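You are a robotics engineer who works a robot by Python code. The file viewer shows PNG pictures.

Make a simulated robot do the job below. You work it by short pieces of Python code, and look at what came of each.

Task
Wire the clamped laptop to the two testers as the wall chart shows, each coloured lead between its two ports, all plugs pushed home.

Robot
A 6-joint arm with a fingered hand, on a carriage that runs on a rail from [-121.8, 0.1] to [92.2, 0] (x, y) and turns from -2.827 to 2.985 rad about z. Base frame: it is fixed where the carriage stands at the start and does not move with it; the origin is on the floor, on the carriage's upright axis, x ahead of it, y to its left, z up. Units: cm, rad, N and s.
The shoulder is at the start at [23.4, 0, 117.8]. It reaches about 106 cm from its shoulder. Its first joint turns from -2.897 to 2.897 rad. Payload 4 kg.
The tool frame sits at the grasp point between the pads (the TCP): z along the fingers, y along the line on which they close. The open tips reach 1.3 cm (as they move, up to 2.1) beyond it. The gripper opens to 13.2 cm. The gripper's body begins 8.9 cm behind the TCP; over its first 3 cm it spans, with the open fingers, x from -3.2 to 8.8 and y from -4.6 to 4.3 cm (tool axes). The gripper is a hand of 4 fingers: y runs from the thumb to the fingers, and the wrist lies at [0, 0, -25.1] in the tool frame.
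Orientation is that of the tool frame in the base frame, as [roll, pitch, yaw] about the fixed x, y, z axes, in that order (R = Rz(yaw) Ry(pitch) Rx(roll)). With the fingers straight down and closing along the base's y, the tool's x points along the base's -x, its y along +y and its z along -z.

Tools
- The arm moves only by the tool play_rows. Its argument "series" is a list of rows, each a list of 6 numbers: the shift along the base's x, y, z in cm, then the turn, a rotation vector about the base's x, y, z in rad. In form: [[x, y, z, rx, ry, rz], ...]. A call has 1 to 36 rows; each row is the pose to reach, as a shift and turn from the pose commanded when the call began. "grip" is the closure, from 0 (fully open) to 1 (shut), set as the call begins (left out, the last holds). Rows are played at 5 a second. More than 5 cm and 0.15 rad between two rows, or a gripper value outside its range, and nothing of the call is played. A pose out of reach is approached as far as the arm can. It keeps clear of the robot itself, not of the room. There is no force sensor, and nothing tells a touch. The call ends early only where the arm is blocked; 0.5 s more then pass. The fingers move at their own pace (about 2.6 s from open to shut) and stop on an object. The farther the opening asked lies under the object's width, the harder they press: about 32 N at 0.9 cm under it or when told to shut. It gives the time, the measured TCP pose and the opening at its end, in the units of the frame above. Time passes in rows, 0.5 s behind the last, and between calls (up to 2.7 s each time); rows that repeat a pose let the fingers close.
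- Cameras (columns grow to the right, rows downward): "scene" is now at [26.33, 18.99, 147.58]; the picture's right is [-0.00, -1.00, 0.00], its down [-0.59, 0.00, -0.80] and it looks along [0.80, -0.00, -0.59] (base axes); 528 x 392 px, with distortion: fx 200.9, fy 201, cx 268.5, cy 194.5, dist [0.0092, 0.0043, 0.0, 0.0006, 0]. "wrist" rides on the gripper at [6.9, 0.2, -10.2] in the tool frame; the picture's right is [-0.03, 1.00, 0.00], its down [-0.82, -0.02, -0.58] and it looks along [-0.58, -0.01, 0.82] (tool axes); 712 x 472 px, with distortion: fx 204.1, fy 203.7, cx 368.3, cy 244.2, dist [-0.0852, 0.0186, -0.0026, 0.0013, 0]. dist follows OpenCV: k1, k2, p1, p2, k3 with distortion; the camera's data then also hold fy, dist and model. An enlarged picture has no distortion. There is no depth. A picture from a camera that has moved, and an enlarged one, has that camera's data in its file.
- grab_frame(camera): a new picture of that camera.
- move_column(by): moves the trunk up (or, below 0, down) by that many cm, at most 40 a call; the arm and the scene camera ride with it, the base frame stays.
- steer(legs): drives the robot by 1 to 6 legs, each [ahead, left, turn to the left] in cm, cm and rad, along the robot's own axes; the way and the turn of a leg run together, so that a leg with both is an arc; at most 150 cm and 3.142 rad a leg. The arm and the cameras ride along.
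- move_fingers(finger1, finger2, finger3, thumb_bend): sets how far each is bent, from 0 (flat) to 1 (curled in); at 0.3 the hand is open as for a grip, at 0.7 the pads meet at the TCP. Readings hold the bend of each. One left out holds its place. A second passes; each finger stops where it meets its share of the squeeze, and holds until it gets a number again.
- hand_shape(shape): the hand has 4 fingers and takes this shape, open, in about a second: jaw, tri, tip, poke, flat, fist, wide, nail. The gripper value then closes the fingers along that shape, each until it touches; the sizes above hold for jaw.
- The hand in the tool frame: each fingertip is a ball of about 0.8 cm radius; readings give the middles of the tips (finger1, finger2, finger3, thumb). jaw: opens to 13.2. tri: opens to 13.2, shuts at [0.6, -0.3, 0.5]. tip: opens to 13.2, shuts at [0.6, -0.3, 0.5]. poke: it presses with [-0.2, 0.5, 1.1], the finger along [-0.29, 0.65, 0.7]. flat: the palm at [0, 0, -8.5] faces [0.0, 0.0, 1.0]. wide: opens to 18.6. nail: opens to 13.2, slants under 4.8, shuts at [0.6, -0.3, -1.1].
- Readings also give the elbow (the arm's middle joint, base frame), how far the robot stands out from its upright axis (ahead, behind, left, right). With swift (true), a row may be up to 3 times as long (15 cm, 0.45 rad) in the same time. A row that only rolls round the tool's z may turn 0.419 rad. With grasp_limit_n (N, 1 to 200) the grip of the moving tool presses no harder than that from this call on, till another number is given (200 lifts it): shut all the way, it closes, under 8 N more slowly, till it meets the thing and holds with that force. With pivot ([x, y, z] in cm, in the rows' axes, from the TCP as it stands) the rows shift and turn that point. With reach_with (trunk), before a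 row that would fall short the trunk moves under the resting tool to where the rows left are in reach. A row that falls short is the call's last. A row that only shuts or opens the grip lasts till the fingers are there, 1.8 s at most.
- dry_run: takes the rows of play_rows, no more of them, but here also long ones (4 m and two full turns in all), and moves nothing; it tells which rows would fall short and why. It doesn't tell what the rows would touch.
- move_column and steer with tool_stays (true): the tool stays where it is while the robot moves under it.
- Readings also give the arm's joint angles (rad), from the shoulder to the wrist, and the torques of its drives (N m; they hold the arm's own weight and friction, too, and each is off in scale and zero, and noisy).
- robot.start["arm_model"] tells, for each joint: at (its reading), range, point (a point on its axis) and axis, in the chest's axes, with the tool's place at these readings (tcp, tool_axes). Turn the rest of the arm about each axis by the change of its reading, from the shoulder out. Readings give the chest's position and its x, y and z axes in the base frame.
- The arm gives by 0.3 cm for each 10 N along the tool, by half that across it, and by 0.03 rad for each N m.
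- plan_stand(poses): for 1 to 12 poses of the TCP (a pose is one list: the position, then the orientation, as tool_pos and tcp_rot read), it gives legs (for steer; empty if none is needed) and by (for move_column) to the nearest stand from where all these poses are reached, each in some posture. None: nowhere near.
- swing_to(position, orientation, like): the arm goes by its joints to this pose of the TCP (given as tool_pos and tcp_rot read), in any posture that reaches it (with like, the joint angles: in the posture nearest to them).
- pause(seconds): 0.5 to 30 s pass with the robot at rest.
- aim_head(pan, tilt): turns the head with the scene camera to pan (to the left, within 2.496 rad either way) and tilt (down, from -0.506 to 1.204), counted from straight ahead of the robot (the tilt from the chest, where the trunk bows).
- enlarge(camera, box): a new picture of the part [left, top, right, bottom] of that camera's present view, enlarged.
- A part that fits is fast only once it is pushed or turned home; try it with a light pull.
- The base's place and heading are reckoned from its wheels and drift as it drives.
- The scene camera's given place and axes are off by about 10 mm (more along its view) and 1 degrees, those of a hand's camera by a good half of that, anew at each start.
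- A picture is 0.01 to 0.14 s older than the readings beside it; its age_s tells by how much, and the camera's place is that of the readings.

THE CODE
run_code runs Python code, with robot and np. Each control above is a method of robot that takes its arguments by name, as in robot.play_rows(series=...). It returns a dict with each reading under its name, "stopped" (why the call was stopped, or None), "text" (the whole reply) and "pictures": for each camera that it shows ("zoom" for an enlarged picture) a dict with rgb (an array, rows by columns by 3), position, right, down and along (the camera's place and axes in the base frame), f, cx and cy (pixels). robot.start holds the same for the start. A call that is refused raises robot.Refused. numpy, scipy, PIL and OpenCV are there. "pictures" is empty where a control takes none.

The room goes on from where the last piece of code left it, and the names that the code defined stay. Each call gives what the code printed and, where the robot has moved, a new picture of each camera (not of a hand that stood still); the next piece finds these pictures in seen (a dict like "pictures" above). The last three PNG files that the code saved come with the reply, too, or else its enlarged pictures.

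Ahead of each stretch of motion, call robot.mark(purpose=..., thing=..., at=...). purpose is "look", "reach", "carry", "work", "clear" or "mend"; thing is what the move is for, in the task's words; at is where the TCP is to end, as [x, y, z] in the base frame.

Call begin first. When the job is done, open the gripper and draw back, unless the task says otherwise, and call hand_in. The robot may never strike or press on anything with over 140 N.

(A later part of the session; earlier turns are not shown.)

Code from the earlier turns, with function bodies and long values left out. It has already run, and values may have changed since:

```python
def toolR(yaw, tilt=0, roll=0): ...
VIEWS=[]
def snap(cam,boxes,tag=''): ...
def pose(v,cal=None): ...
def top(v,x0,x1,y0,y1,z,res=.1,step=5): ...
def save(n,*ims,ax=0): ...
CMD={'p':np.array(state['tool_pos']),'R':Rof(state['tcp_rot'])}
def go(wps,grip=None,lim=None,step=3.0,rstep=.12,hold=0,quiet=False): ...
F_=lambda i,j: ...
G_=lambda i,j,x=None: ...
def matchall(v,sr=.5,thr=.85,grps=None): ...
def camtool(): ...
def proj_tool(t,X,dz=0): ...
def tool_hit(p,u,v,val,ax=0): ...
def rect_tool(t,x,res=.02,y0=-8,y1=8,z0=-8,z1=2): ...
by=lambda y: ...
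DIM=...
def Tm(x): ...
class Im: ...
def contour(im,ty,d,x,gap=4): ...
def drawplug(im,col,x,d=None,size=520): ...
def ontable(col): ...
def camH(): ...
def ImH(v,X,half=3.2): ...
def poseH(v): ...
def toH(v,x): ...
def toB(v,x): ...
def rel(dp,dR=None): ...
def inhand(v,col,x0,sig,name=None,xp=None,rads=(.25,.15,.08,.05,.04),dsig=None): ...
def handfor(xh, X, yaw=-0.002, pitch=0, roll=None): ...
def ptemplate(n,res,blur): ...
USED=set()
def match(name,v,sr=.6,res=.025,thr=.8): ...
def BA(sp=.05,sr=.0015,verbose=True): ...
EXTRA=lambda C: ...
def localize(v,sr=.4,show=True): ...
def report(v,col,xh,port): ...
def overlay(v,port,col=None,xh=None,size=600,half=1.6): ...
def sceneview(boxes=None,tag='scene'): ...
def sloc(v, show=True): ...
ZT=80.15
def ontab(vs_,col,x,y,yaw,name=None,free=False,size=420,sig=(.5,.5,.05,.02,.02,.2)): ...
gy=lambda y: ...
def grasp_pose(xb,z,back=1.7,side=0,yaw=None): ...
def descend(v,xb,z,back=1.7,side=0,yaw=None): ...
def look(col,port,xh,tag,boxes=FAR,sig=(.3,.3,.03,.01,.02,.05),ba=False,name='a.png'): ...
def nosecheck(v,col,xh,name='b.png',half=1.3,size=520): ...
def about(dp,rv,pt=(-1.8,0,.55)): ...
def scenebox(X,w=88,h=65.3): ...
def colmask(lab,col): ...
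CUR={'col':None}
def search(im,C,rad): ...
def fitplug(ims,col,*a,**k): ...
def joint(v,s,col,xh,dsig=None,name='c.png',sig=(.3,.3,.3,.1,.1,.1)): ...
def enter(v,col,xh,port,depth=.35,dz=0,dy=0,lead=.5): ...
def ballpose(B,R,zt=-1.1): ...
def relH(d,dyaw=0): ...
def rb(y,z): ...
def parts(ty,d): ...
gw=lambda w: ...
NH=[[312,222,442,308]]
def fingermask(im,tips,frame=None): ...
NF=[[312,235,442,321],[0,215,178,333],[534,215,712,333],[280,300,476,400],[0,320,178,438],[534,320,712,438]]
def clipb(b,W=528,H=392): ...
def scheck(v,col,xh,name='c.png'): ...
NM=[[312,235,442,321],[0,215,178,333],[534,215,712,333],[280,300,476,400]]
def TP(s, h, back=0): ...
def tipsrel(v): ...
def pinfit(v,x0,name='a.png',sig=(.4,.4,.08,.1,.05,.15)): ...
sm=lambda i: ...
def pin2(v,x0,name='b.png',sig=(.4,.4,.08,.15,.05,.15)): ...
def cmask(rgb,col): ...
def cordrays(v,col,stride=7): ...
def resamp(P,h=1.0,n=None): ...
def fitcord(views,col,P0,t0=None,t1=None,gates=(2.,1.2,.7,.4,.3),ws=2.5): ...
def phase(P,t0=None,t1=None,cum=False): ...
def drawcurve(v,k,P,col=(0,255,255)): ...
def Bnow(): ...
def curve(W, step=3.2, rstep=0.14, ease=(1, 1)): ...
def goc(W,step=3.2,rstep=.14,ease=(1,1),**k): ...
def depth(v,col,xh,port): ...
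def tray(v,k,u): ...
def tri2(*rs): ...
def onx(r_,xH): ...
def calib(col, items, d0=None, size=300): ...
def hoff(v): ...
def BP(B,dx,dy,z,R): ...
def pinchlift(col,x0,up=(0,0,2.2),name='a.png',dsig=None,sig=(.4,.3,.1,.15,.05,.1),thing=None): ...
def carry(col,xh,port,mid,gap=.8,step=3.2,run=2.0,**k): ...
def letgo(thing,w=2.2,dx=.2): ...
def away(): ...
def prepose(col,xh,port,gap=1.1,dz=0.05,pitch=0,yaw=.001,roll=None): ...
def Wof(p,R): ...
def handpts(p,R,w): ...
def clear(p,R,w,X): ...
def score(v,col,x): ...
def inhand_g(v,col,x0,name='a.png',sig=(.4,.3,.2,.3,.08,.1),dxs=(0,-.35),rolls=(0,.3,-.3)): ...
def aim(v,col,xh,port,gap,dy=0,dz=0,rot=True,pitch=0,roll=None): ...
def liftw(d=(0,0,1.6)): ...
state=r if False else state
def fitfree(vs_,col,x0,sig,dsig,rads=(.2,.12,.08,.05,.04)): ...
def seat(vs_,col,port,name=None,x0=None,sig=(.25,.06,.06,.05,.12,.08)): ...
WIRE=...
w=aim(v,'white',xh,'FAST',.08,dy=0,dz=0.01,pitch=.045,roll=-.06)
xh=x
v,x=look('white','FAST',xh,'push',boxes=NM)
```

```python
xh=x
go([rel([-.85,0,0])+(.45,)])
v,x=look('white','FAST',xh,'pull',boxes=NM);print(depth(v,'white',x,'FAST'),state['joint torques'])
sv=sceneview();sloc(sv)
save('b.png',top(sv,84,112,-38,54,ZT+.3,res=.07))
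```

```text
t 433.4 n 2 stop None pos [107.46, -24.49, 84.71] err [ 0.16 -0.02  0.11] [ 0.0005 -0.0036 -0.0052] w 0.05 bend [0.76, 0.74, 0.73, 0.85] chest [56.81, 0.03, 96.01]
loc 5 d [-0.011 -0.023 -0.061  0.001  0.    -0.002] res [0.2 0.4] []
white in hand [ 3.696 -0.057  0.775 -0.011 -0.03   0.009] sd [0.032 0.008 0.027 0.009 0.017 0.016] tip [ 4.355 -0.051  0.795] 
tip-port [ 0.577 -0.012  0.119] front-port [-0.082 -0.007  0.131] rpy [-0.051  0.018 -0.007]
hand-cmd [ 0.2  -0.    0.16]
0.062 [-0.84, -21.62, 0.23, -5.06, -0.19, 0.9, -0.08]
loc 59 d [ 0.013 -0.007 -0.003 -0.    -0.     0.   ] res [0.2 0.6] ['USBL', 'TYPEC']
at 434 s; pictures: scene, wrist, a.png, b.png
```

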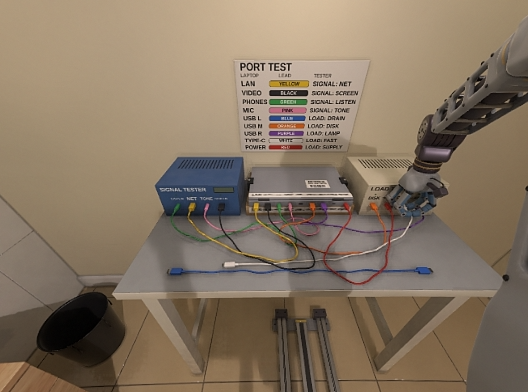

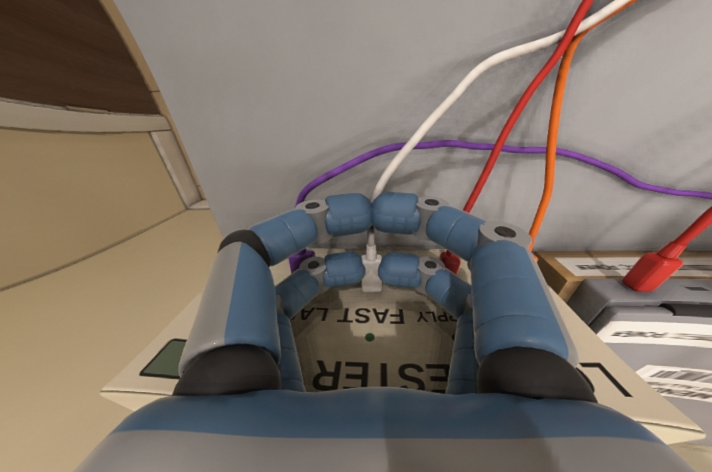

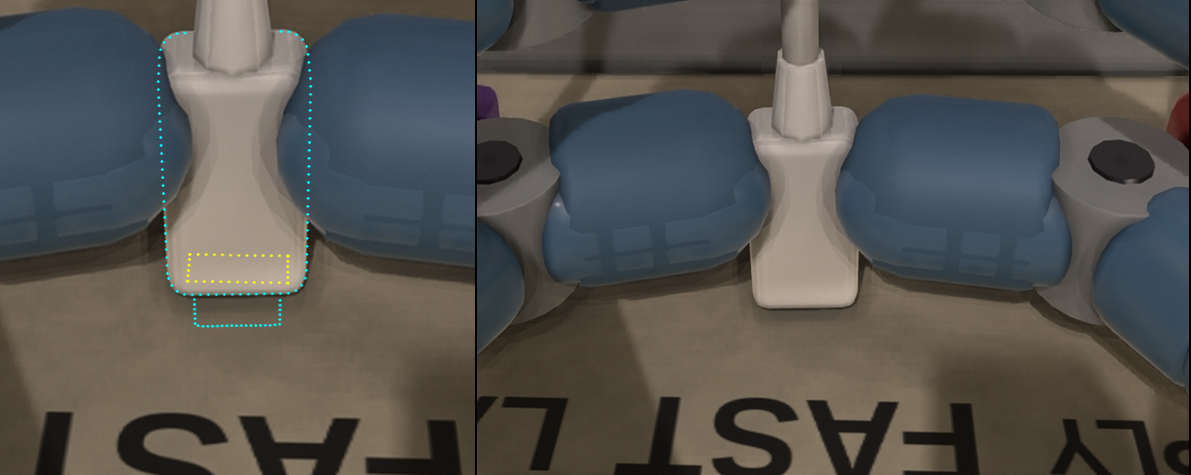

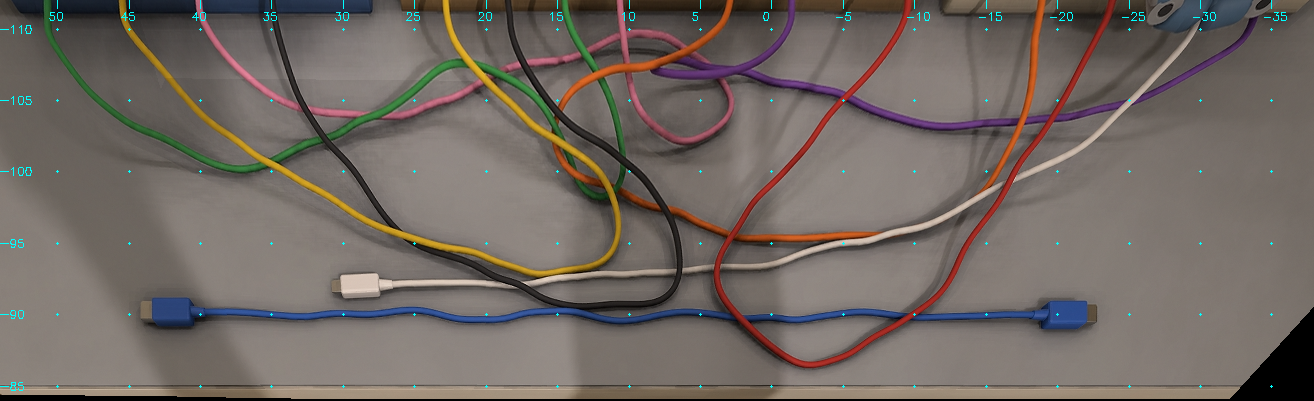

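```python
USED.add('FAST');CUR['nonose']=False;CUR['col']='blue'
xb=ontab([sv],'blue',90,-20.5,-1.57,name='c.png')
robot.mark(purpose='clear',thing='white lead plug in FAST',at=(CMD['p']+[-.5,0,3]).tolist())
go([rel([.2,0,.03])],grip=gw(1.55),hold=2)
B=xb[:2]-2.0*np.array([np.cos(xb[5]),np.sin(xb[5])])
robot.mark(purpose='reach',thing='blue lead, right plug',at=[B[0],B[1]+1.8,79.9])
goc(away()+[[104,-24,89.8,-.35,0,0],[95,-21.5,89.5,-1.1,0,0],[90.4,-20,86.5,-1.5,0,0],[B[0],B[1],83.8,xb[5],0,0]],step=3.6,grip=gw(2.05))
v=snap('wrist',[[320,195,450,281],[290,130,468,248],[534,150,712,268],[534,268,712,386],[400,300,596,430]],'blue R hover');localize(v)
sv=sceneview();sloc(sv)
xb=ontab([v],'blue',xb[0]-1.3*np.cos(xb[5]),xb[1]-1.3*np.sin(xb[5]),xb[5],name='a.png');o=hoff(v);print(o,state['width'])
out=[]
for p_ in ['DISK','SUPPLY','FAST','LAMP']:
    xx,im_=seat([sv],WIRE[p_],p_,sig=(.25,.03,.03,.05,.12,.08));out+=im_
save('c.png',*out,ax=1)
```

```text
blue front [ 89.838 -21.582  80.638  -0.001  -0.015  -1.574] sd [0.03 0.05 0.05 0.01 0.01 0.01] 
t 434.6 n 3 stop None pos [107.39, -24.62, 84.81] err [-0.11 -0.15  0.18] [ 0.0015 -0.0026 -0.0043] w 1.55 bend [0.7, 0.72, 0.71, 0.55] chest [56.77, 0.01, 96.02]
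t 438.1 n 15 stop None pos [89.87, -17.86, 82.72] err [ 0.02 -0.08  0.02] [-0.002   0.0016  0.0042] w 2.05 bend [0.69, 0.69, 0.7, 0.54] chest [56.78, 0.02, 96.02]
no marks
loc 76 d [ 0.019  0.    -0.003 -0.    -0.    -0.   ] res [0.2 0.6] ['USBL', 'TYPEC', 'DRAIN']
blue front [ 90.078 -21.598  80.589  -0.001  -0.007  -1.574] sd [0.   0.02 0.02 0.01 0.   0.  ] 
[-0.10312586  0.12208856  0.        ] 2.05
DISK front-port [-0.11  0.01 -0.01] rpy [ 0.006 -0.063 -0.057] sd [0.04 0.02 0.02 0.03 0.02 0.01]
SUPPLY front-port [-0.03  0.01 -0.02] rpy [ 0.009 -0.053 -0.066] sd [0.04 0.02 0.02 0.04 0.02 0.01]
FAST front-port [ 0.01 -0.01  0.01] rpy [-0.01  -0.019  0.037] sd [0.03 0.02 0.02 0.03 0.01 0.02]
LAMP front-port [-0.08  0.   -0.01] rpy [ 0.003 -0.121 -0.015] sd [0.04 0.02 0.02 0.04 0.02 0.02]
at 438 s; pictures: scene, wrist, a.png, c.png
```

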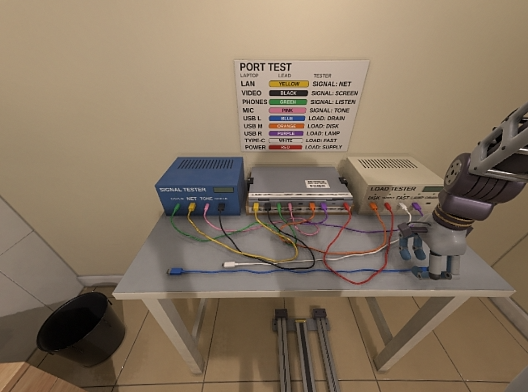

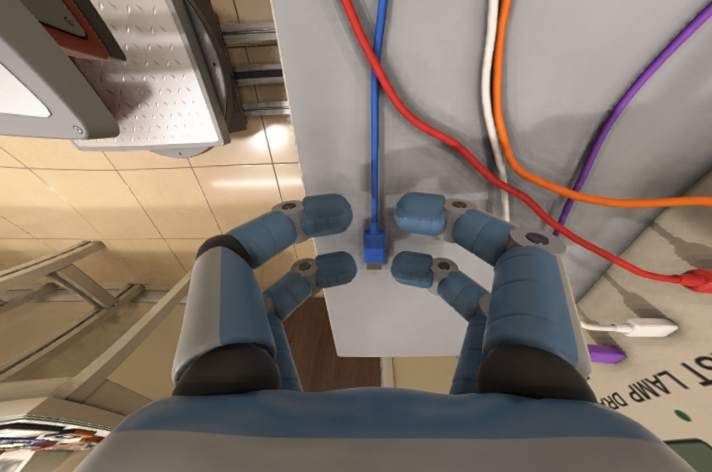

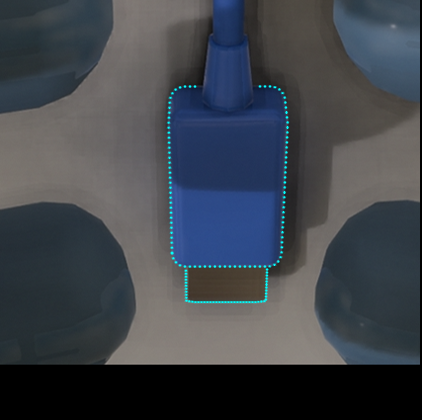

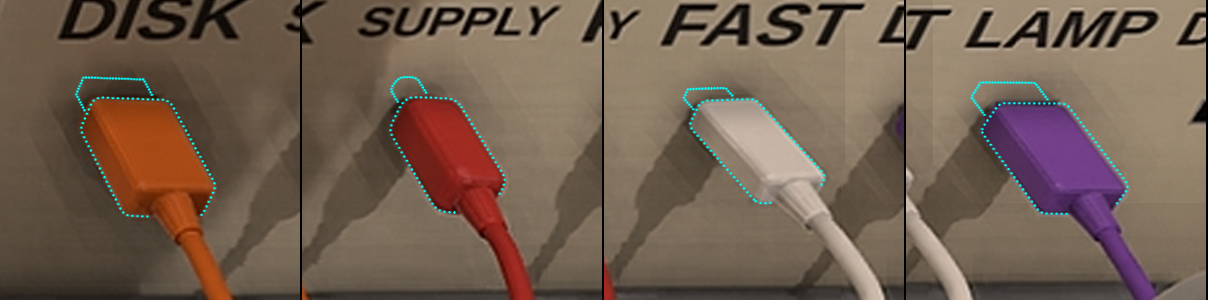

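```python
fr=xb[:2]+[0,-.04];yw=xb[5];B=fr-2.0*np.array([np.cos(yw),np.sin(yw)]);R_=toolR(yw,0,0)
go([BP(B+o[:2],0,0,82.1,R_)+(1.8,),BP(B+o[:2],0,0,80.88,R_)+(.7,)])
go([rel([0,0,0])],grip=1.0,lim=18,hold=4)
v=snap('wrist',NH,'blue R held');xh=inhand_g(v,'blue',[3.8,0,.8,0,0,0])
```

```text
t 439.4 n 3 stop None pos [90.11, -17.6, 79.88] err [0.12 0.12 0.1 ] [-0.002   0.0016  0.0054] w 2.05 bend [0.69, 0.69, 0.7, 0.54] chest [56.78, 0.02, 96.02]
t 441.4 n 5 stop None pos [90.12, -17.6, 79.88] err [0.13 0.12 0.1 ] [0.     0.0016 0.0054] w 0.22 bend [0.75, 0.72, 0.72, 0.61] chest [56.78, 0.02, 96.02]
blue in hand [ 4.     0.046  0.602 -0.025 -0.034  0.025] sd [0.027 0.003 0.023 0.008 0.005 0.004] scores [0.79, 0.78, 0.78, 0.48, 0.48, 0.46]
at 441 s; pictures: scene, wrist, a.png
```

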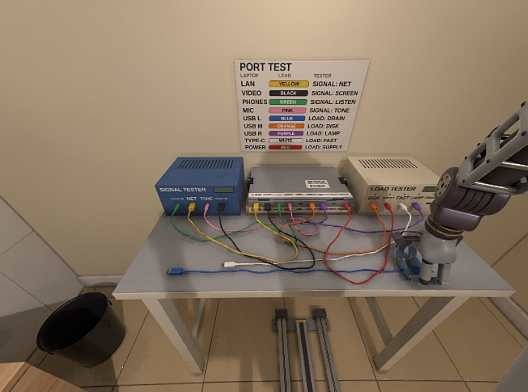

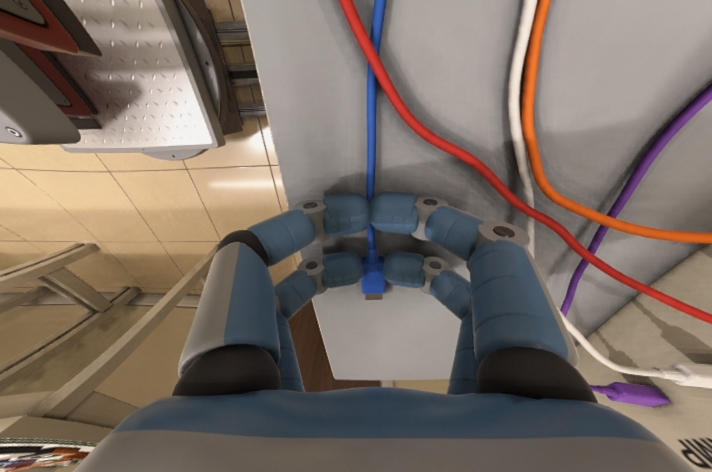

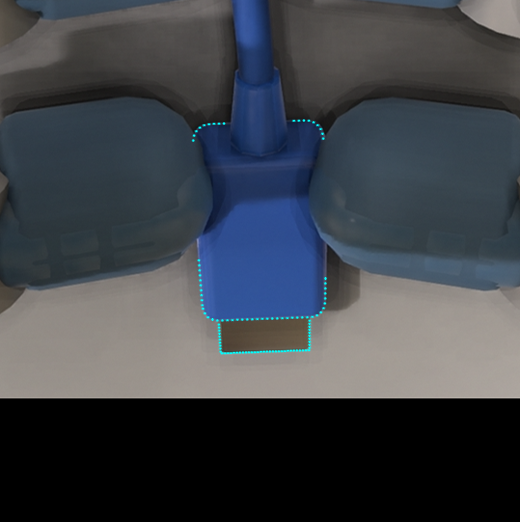

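```python
v=snap('wrist',NH,'blue R held');xh=inhand_g(v,'blue',xh,dxs=(0,),rolls=(0,));print(state['fingertips'],poseH(v)[0])
```

```text
blue in hand [ 3.991  0.046  0.609 -0.027 -0.035  0.024] sd [0.027 0.003 0.024 0.008 0.005 0.004] scores [0.78]
[[1.86, 0.44, -1.0], [-1.83, 1.29, -1.22], [-1.87, -1.41, -1.11], [1.83, -0.76, -0.98]] [ 89.95409361 -17.69221539  79.86264607]
at 441 s; pictures: a.png
```

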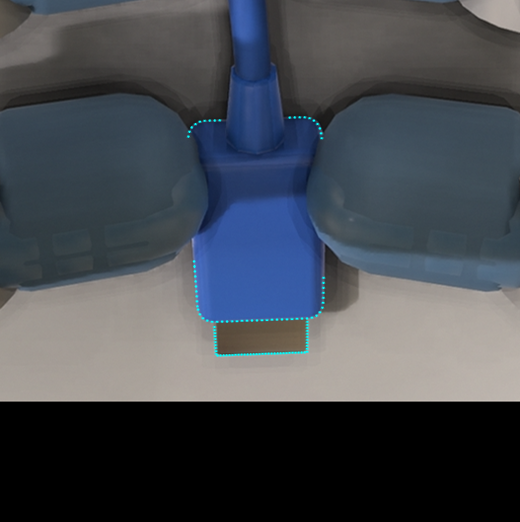

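```python
vh=[u for u in VIEWS if u['tag']=='blue R hover'][-1];out=[]
xx,dd,ims=fitfree([vh],'blue',[90.08,-21.62,80.64,0,0,-1.574],(.3,.3,.005,.003,.003,.05),[.03,.1,.03,.05,.1,.05,.02]);out.append(drawplug(ims[0],'blue',xx,dd,450))
xx,dd,ims=fitfree([v],'blue',[90.0,-21.62,80.64,0,0,-1.55],(.3,.3,.005,.03,.03,.05),[.03,.1,.03,.05,.1,.05,.02]);out.append(drawplug(ims[0],'blue',xx,dd,450))
xx,dd,ims=fitfree([sv],'blue',[90.2,42.9,80.64,0,0,1.57],(.3,.3,.02,.003,.003,.05),[.1,.1,.1,.05,.1,.05,.03]);out.append(drawplug(ims[0],'blue',xx,dd,450))
save('a.png',*out,ax=1)
print(pose(vh)[0],vh['pos'],pose(v)[0],v['pos'])
```

```text
[ 90.078 -21.556  80.64    0.     -0.     -1.573] [2.606 1.573 0.971 0.206 0.901 1.177 0.45 ] [0.003 0.013 0.005 0.003 0.003 0.002 0.021 0.005 0.025 0.015 0.016 0.009 0.02 ]
[ 89.999 -21.488  80.64   -0.027   0.003  -1.549] [2.604 1.559 0.971 0.208 0.933 1.17  0.451] [0.003 0.025 0.005 0.007 0.022 0.003 0.025 0.007 0.025 0.016 0.041 0.007 0.02 ]
[90.06  42.893 80.64   0.    -0.     1.558] [2.604 1.571 0.969 0.202 0.898 1.19  0.45 ] [0.1   0.104 0.02  0.003 0.003 0.04  0.1   0.099 0.099 0.05  0.095 0.05  0.03 ]
[ 89.84122886 -11.33101195  93.02366068] [ 90.13 -10.9   93.01] [ 89.85128143 -11.11102757  90.08426572] [ 90.14 -10.68  90.07]
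at 441 s; pictures: a.png
```

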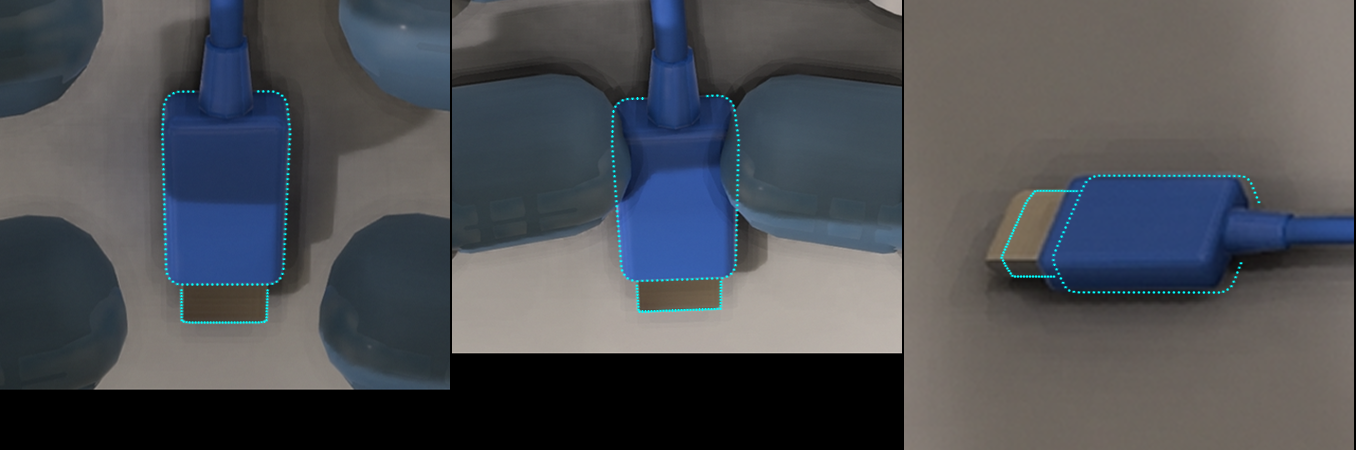

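```python
DIM['usb']=[2.605,1.572,.975,.205,.9,1.178,.45]
xh=np.array([3.92,.046,.68,-.025,-.035,.024])
pp=prepose('blue',xh,'DRAIN',gap=.8,dz=0.15,roll=.06,pitch=.0);we=Wof(*pp);print(np.round(we,2))
robot.mark(purpose='carry',thing='blue lead plug to DRAIN',at=pp[0].tolist())
lift,w1=liftw((0,-.2,1.6))
go(lift+curve([w1,[88.3,-25,86.5,-1.6,0,0],[88,-32.5,89,-1.5,0,0],[94,-35,89.5,-.95,0,0],[101,-34.6,89,-.4,0,0],[we[0]-2.2,we[1]-.1,we[2]+1.4,-.08,*we[4:]],we],step=3.2,ease=(0,1)),rstep=.149)
v,x=look('blue','DRAIN',xh,'pre',boxes=NF)
sv=sceneview();sloc(sv)
save('b.png',top(sv,84,112,-38,54,ZT+.3,res=.07))
```

```text
[107.51 -33.8   85.87  -0.02  -0.04   0.08]
t 445.6 n 19 stop None pos [105.58, -33.66, 84.85] err [-0.09  0.01  0.01] [-0.0026  0.0012 -0.0045] w 0.17 bend [0.76, 0.72, 0.72, 0.61] chest [56.77, 0.02, 96.02]
loc 15 d [-0.025 -0.02   0.018  0.    -0.001 -0.002] res [0.5 3. ] ['DRAIN']
blue in hand [ 3.938  0.025  0.65  -0.029 -0.035  0.011] sd [0.02  0.003 0.018 0.007 0.004 0.003] tip [4.838 0.035 0.681] 
tip-port [-0.735 -0.024  0.176] front-port [-1.635 -0.009  0.177] rpy [ 0.054  0.001 -0.017]
hand-cmd [0.05 0.03 0.06]
loc 72 d [ 0.02  -0.008 -0.003 -0.    -0.     0.   ] res [0.2 0.5] ['USBL', 'TYPEC']
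at 446 s; pictures: scene, wrist, a.png, b.png
```

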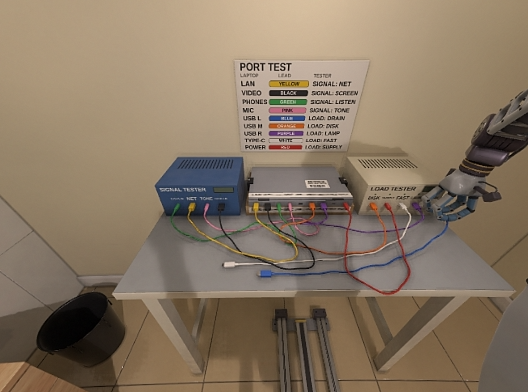

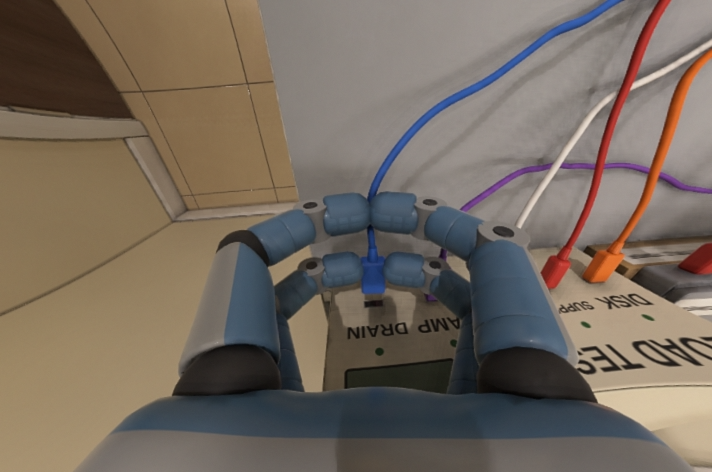

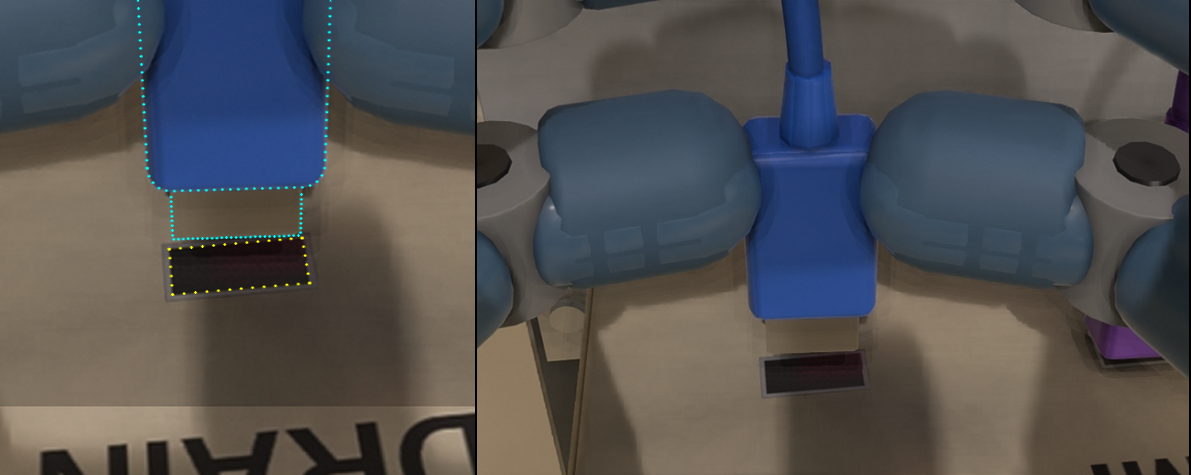

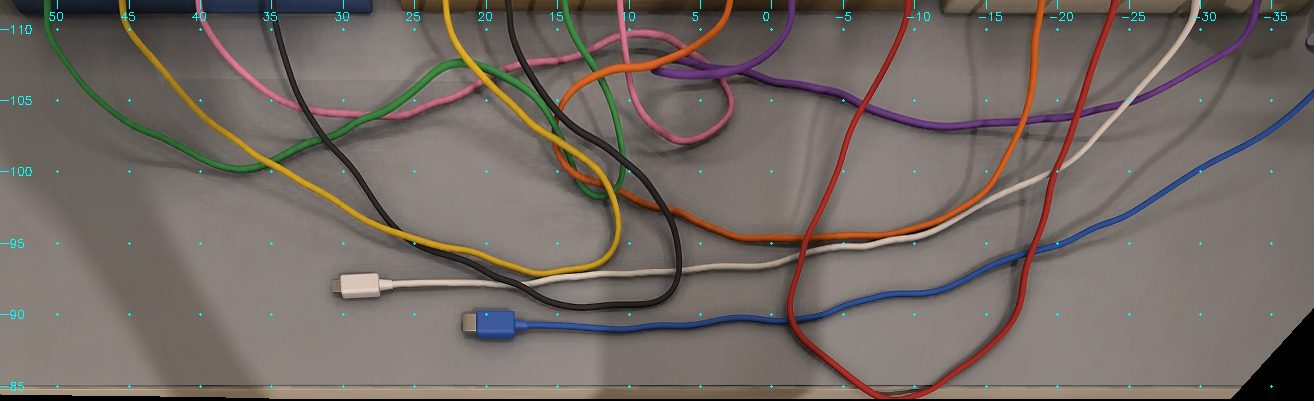

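```python
xh=x
robot.mark(purpose='work',thing='blue lead plug into DRAIN',at=(CMD['p']+[1.65,0,-.17]).tolist())
w=aim(v,'blue',xh,'DRAIN',.13,dy=0,dz=-0.01,pitch=.01,roll=.045); print(w[0]-CMD['p'])
go([w+(.4,)])
v,x=look('blue','DRAIN',xh,'mouth',boxes=NM)
```

```text
[ 0.59855979 -0.06727959 -0.141162  ]
t 446.5 n 2 stop None pos [106.17, -33.7, 84.63] err [-0.1   0.04 -0.07] [-0.0028  0.0008 -0.0001] w 0.17 bend [0.76, 0.72, 0.72, 0.61] chest [56.78, 0.02, 96.02]
loc 12 d [-0.088 -0.066 -0.03   0.001 -0.     0.001] res [0.5 6.2] []
blue in hand [ 3.957  0.026  0.633 -0.03  -0.031  0.011] sd [0.02  0.003 0.017 0.006 0.004 0.003] tip [4.857 0.036 0.66 ] 
tip-port [-0.176 -0.046 -0.003] front-port [-1.076 -0.05   0.009] rpy [0.043 0.013 0.005]
hand-cmd [-0.01 -0.03  0.08]
at 447 s; pictures: scene, wrist, a.png
```

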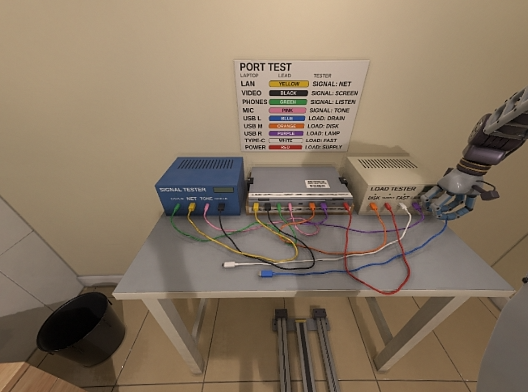

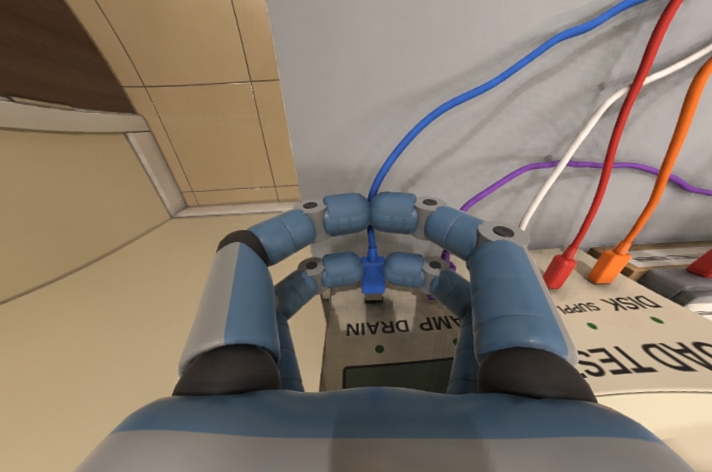

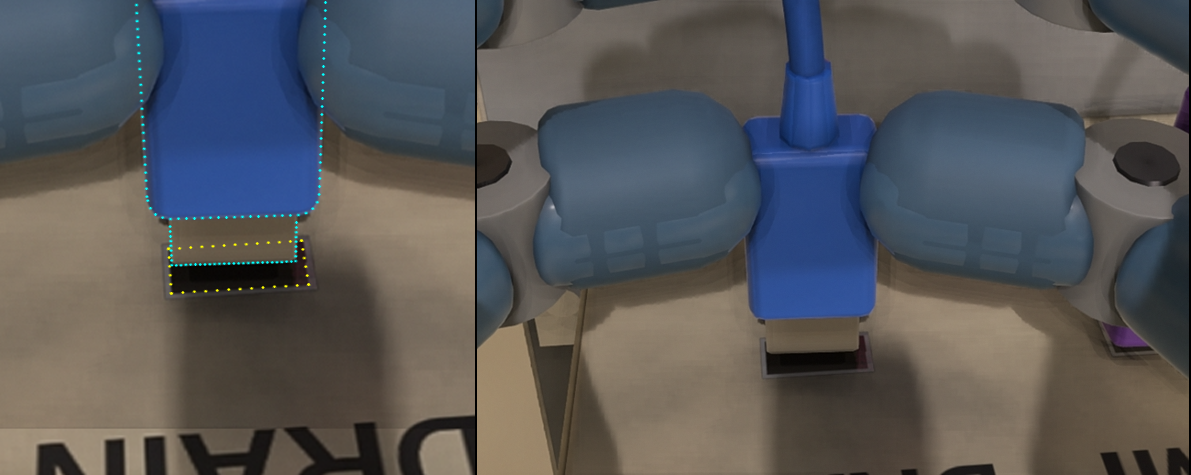

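```python
xh=x
CUR['nonose']=True
go([rel([.12,.045,-.02])+(.3,),rel([.38,.045,-.02])+(.3,),rel([.68,.045,-.03])+(.35,)])
v,x=look('blue','DRAIN',xh,'in',boxes=NM);print(depth(v,'blue',x,'DRAIN'))
```

```text
t 447.4 n 3 stop None pos [106.58, -33.78, 84.68] err [-0.37 -0.09  0.01] [-0.0028  0.0008 -0.0001] w 0.17 bend [0.76, 0.72, 0.72, 0.61] chest [56.75, 0.02, 96.02]
loc 13 d [-0.015  0.015  0.028 -0.001 -0.001 -0.   ] res [0.5 0.9] []
blue in hand [ 3.983  0.057  0.657 -0.032 -0.028  0.031] sd [0.03  0.007 0.025 0.008 0.02  0.011] tip [4.883 0.085 0.682] 
tip-port [ 0.259  0.008 -0.062] front-port [-0.64  -0.014 -0.05 ] rpy [0.044 0.014 0.025]
hand-cmd [-0.29 -0.07  0.02]
-0.695
at 448 s; pictures: scene, wrist, a.png
```

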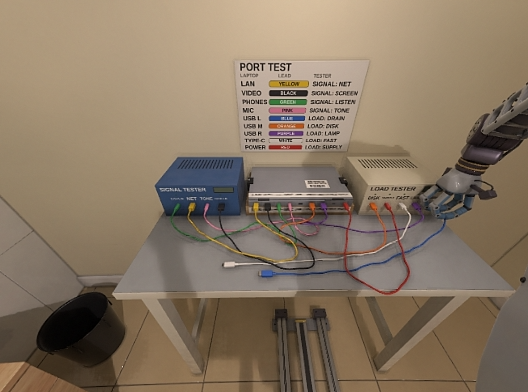

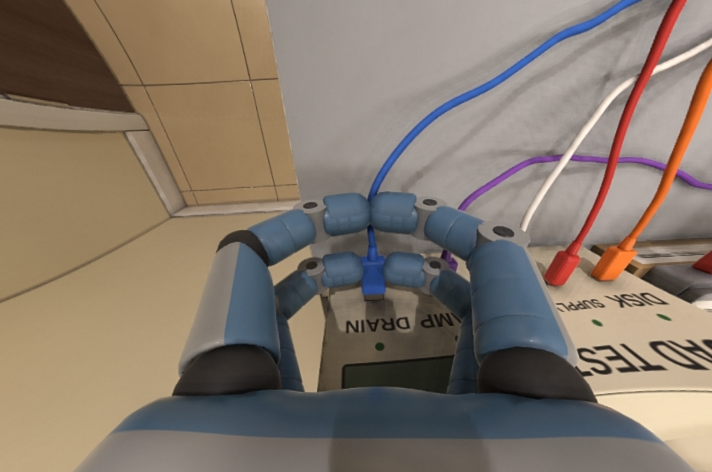

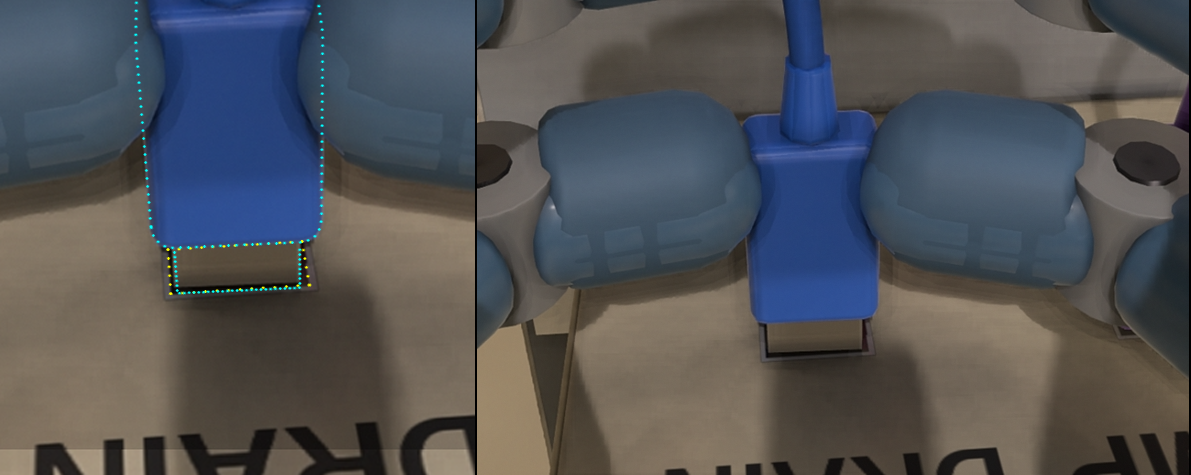

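```python
xh=x
go([rel([.6,0,.02])+(.35,),rel([1.15,0,.02])+(.35,)],grip=1.0,lim=32,hold=1)
v,x=look('blue','DRAIN',xh,'push',boxes=NM);print(depth(v,'blue',xh,'DRAIN'),depth(v,'blue',x,'DRAIN'),state['joint torques'])
```

```text
t 448.6 n 5 stop None pos [107.34, -33.78, 84.63] err [-0.76 -0.09 -0.06] [-0.0008  0.0028 -0.0012] w 0.06 bend [0.76, 0.73, 0.72, 0.62] chest [56.74, 0.04, 96.04]
loc 13 d [-0.018 -0.068  0.029 -0.001  0.     0.   ] res [0.8 2. ] []
blue in hand [ 3.827  0.04   0.721 -0.031 -0.071  0.016] sd [0.027 0.005 0.021 0.008 0.012 0.005] tip [4.724 0.055 0.785] 
tip-port [0.888 0.016 0.038] front-port [-0.012  0.01   0.015] rpy [ 0.046 -0.026  0.006]
hand-cmd [-0.66 -0.02  0.01]
0.081 0.004 [-7.74, -25.62, -0.08, -13.25, 2.6, -4.45, -0.1]
at 449 s; pictures: scene, wrist, a.png
```

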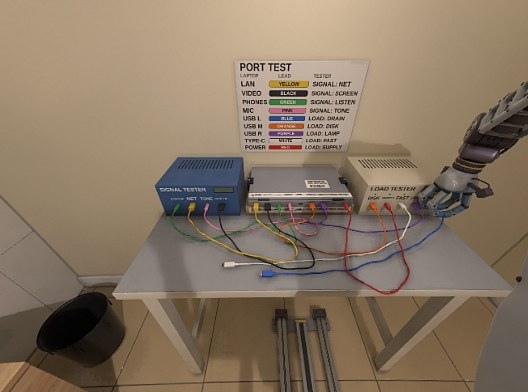

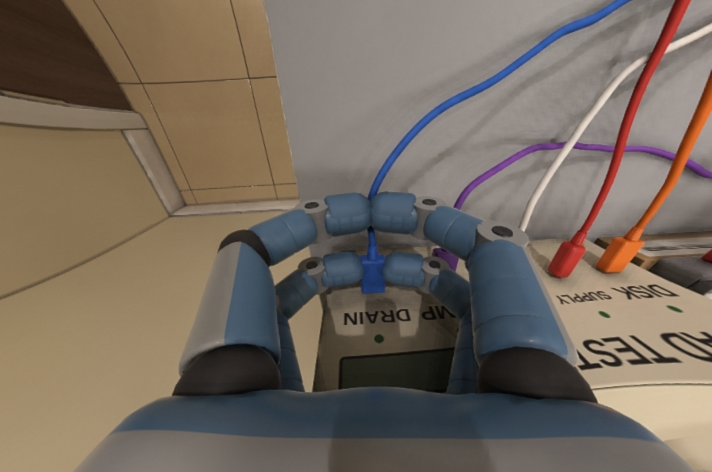

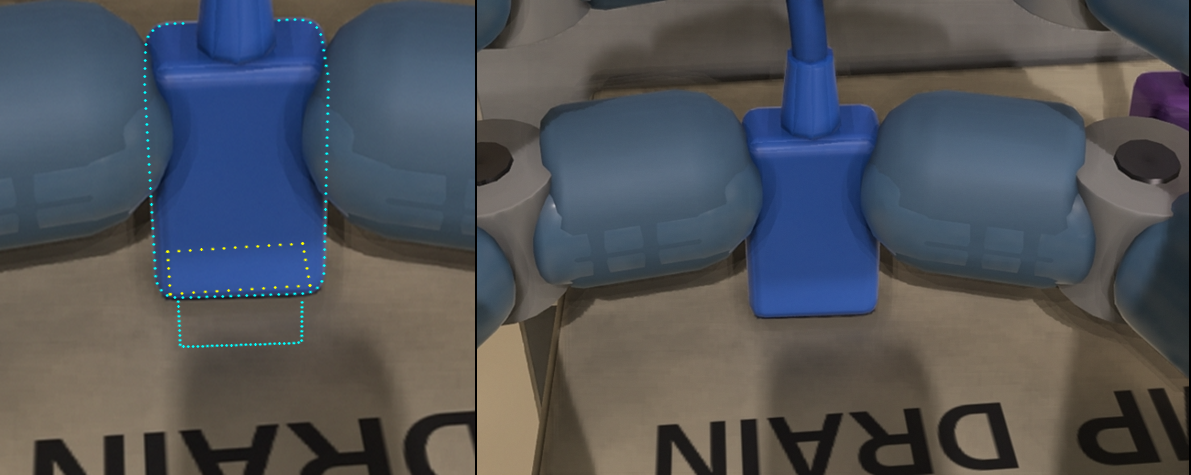

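```python
xh=x
go([rel([-.92,0,0])+(.5,)])
v,x=look('blue','DRAIN',xh,'pull',boxes=NM);print(depth(v,'blue',x,'DRAIN'),state['joint torques'])
sv=sceneview();sloc(sv);CUR['nonose']=False
xb=ontab([sv],'blue',89.05,19.3,1.55,name='c.png')
save('b.png',top(sv,84,112,-38,54,ZT+.3,res=.07))
```

```text
t 449.8 n 2 stop None pos [107.37, -33.76, 84.67] err [ 0.19 -0.07 -0.02] [-0.0038 -0.0052 -0.001 ] w 0.07 bend [0.76, 0.73, 0.72, 0.62] chest [56.88, 0.12, 95.97]
loc 13 d [-0.13  -0.015  0.05  -0.001 -0.002 -0.   ] res [0.6 0.9] []
blue in hand [ 3.844 -0.002  0.713 -0.033 -0.051  0.008] sd [0.027 0.005 0.02  0.007 0.01  0.005] tip [4.743 0.005 0.759] 
tip-port [ 0.833 -0.006  0.074] front-port [-0.067 -0.006  0.063] rpy [ 0.04  -0.012 -0.   ]
hand-cmd [ 0.2  -0.    0.04]
0.003 [1.26, -24.63, 0.29, -5.2, -0.85, 1.32, -0.1]
loc 70 d [ 0.011 -0.009 -0.008 -0.    -0.    -0.   ] res [0.2 0.8] ['USBL', 'TYPEC']
blue front [89.18  20.282 80.638  0.001 -0.006  1.576] sd [0.03 0.01 0.05 0.02 0.02 0.01]
at 450 s; pictures: scene, wrist, a.png, c.png, b.png
```

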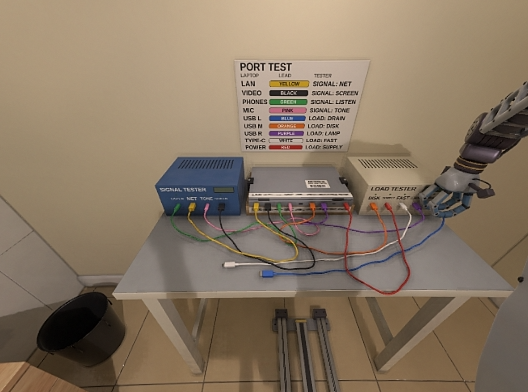

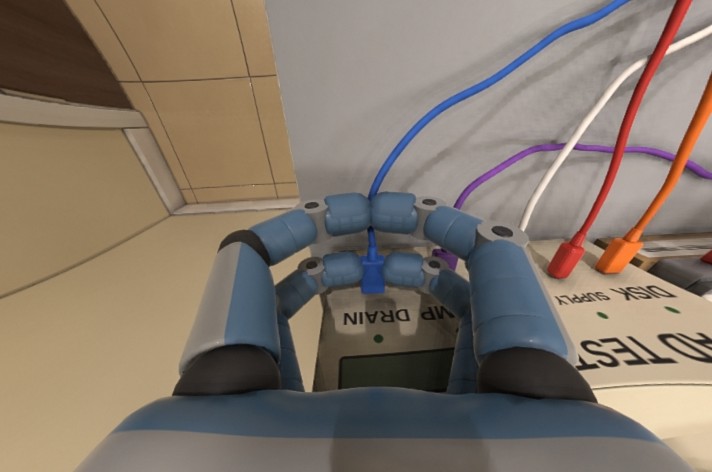

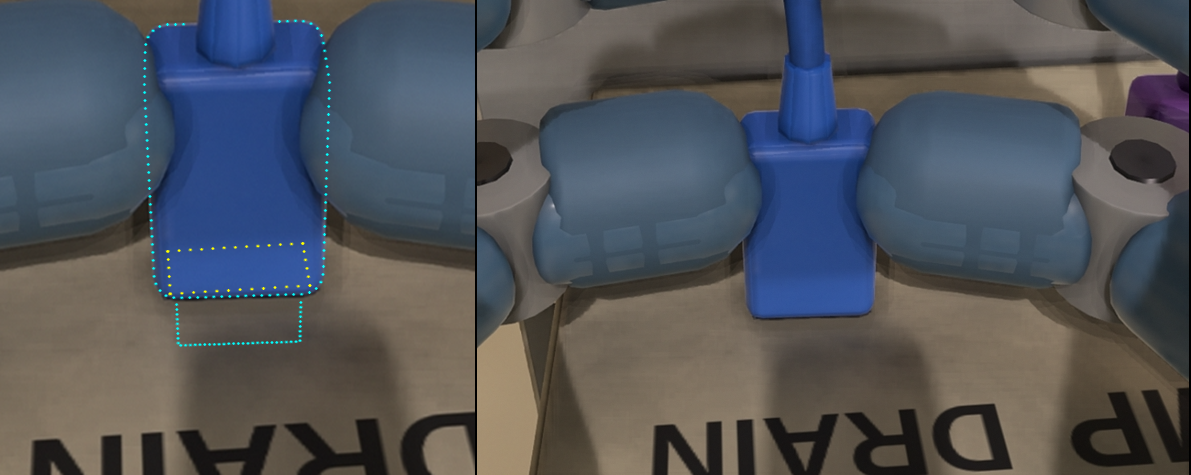

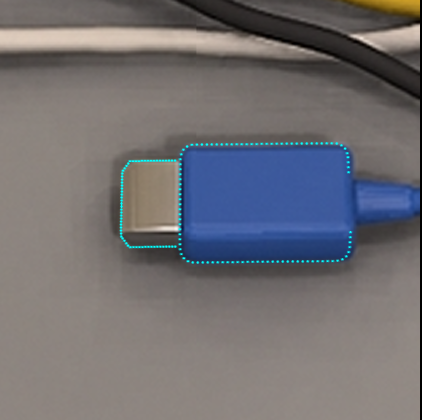

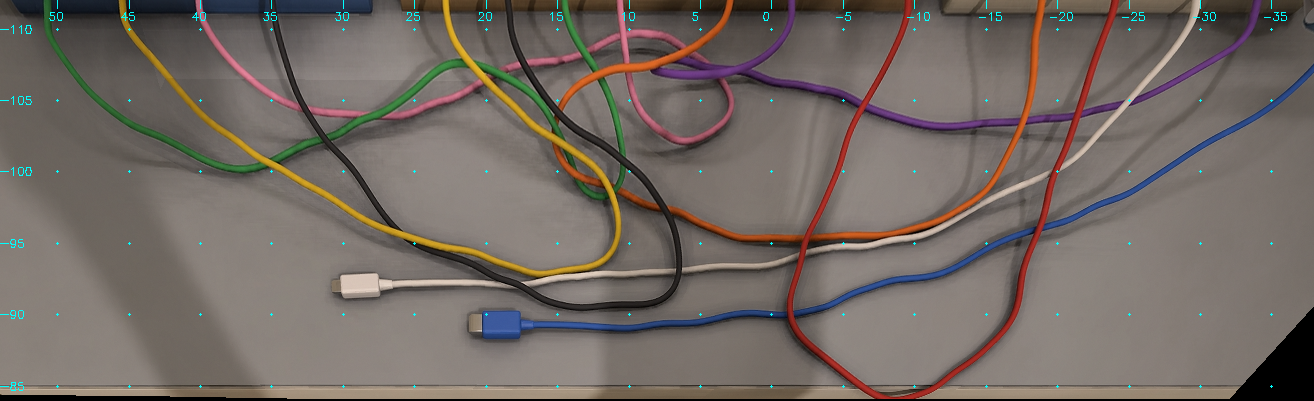

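```python
USED.add('DRAIN');CUR['nonose']=False
robot.mark(purpose='clear',thing='blue lead plug in DRAIN',at=(CMD['p']+[-.5,0,3]).tolist())
go([rel([.2,0,.03])],grip=gw(1.9),hold=2)
B=xb[:2]-2.05*np.array([np.cos(xb[5]),np.sin(xb[5])])
robot.mark(purpose='reach',thing='blue lead, left plug',at=[B[0],B[1]-1.8,79.9])
goc(away()+[[104.5,-30,90.3,.15,0,0],[97,-10,91,.7,0,0],[90,11,88.5,1.35,0,0],[B[0],B[1],83.8,1.53,0,0]],step=4.4)
v=snap('wrist',[[320,195,450,281],[290,130,468,248],[0,150,178,268],[0,268,178,386],[150,300,346,430]],'blue L hover');localize(v)
xb=ontab([v],'blue',xb[0]-1.3*np.cos(xb[5]),xb[1]-1.3*np.sin(xb[5]),xb[5],name='a.png');o=hoff(v);print(o,state['width'])
save('b.png',top(v,85,96,8,24,ZT+.25,res=.02,step=1))
```

```text
t 450.9 n 3 stop None pos [107.32, -33.73, 84.7] err [-0.06 -0.04 -0.02] [-0.0018  0.0008 -0.0021] w 1.93 bend [0.7, 0.69, 0.7, 0.54] chest [56.84, 0.1, 95.98]
t 454.6 n 16 stop None pos [88.86, 16.33, 82.7] err [-0.26 -0.1   0.  ] [0.0011 0.0016 0.0046] w 1.93 bend [0.7, 0.7, 0.7, 0.55] chest [56.84, 0.1, 95.98]
loc 2 d [-0.02   0.049 -0.012 -0.    -0.001 -0.001] res [0.3 0.3] []
blue front [89.266 20.075 80.658  0.     0.006  1.572] sd [0.   0.02 0.02 0.01 0.01 0.  ] 
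[0.23456212 0.05431005 0.        ] 1.93
at 455 s; pictures: scene, wrist, a.png, b.png
```

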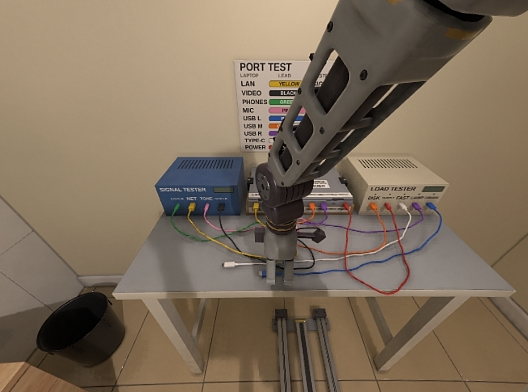

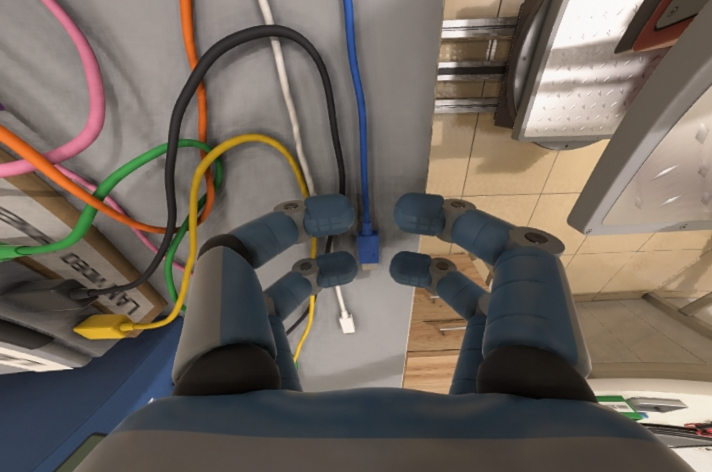

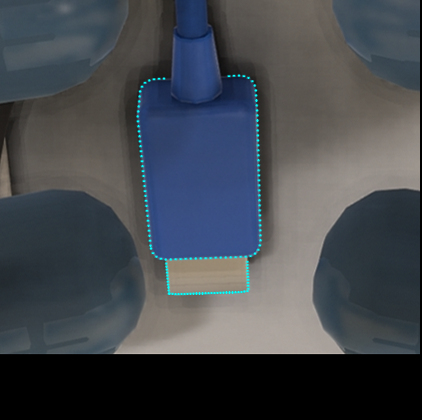

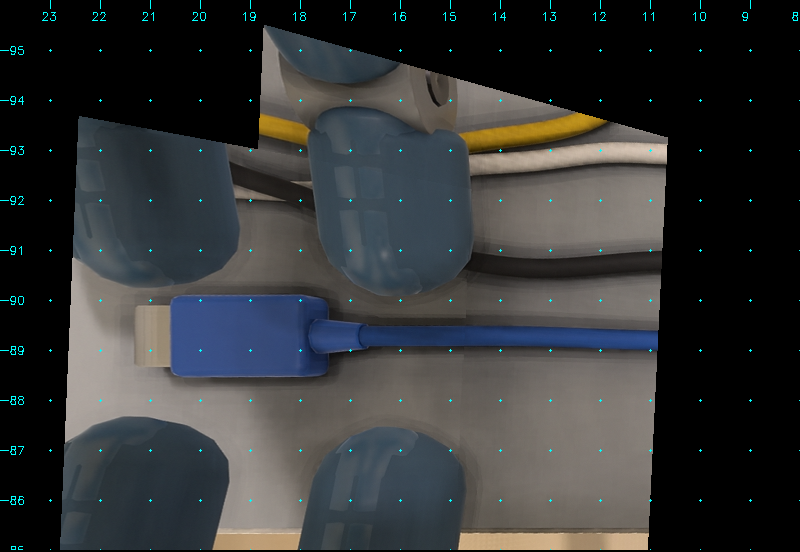

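```python
yB=20.15-2.05
go([BP([89.25+.15,yB+.05],0,0,82.6,toolR(1.54,0,0))+(1.5,),BP([89.25+.15,yB+.05],0,0,81.48,toolR(1.54,0,0))+(.7,),BP([88.7+.1,yB+.05],0,0,81.42,toolR(1.53,0,0))+(.4,),BP([88.15+.05,yB+.05],0,0,81.3,toolR(1.52,0,0))+(.35,),BP([88.25+.05,yB+.05],0,0,80.92,toolR(1.52,0,0))+(.4,)])
v=snap('wrist',NH+[[300,170,450,270]],'blue L down');x=inhand_g(v,'blue',[3.85,0,.7,0,0,.08],dxs=(0,),rolls=(0,))
save('b.png',v['tiles'][1]['rgb'])
```

```text
t 456.6 n 8 stop None pos [88.09, 16.37, 79.7] err [-0.12  0.02 -0.12] [0.0001 0.0026 0.0026] w 1.93 bend [0.7, 0.7, 0.7, 0.55] chest [56.83, 0.09, 95.98]
blue in hand [3.535 0.097 0.71  0.007 0.013 0.084] sd [0.019 0.002 0.017 0.007 0.005 0.002] scores [0.67]
at 457 s; pictures: scene, wrist, a.png, b.png
```

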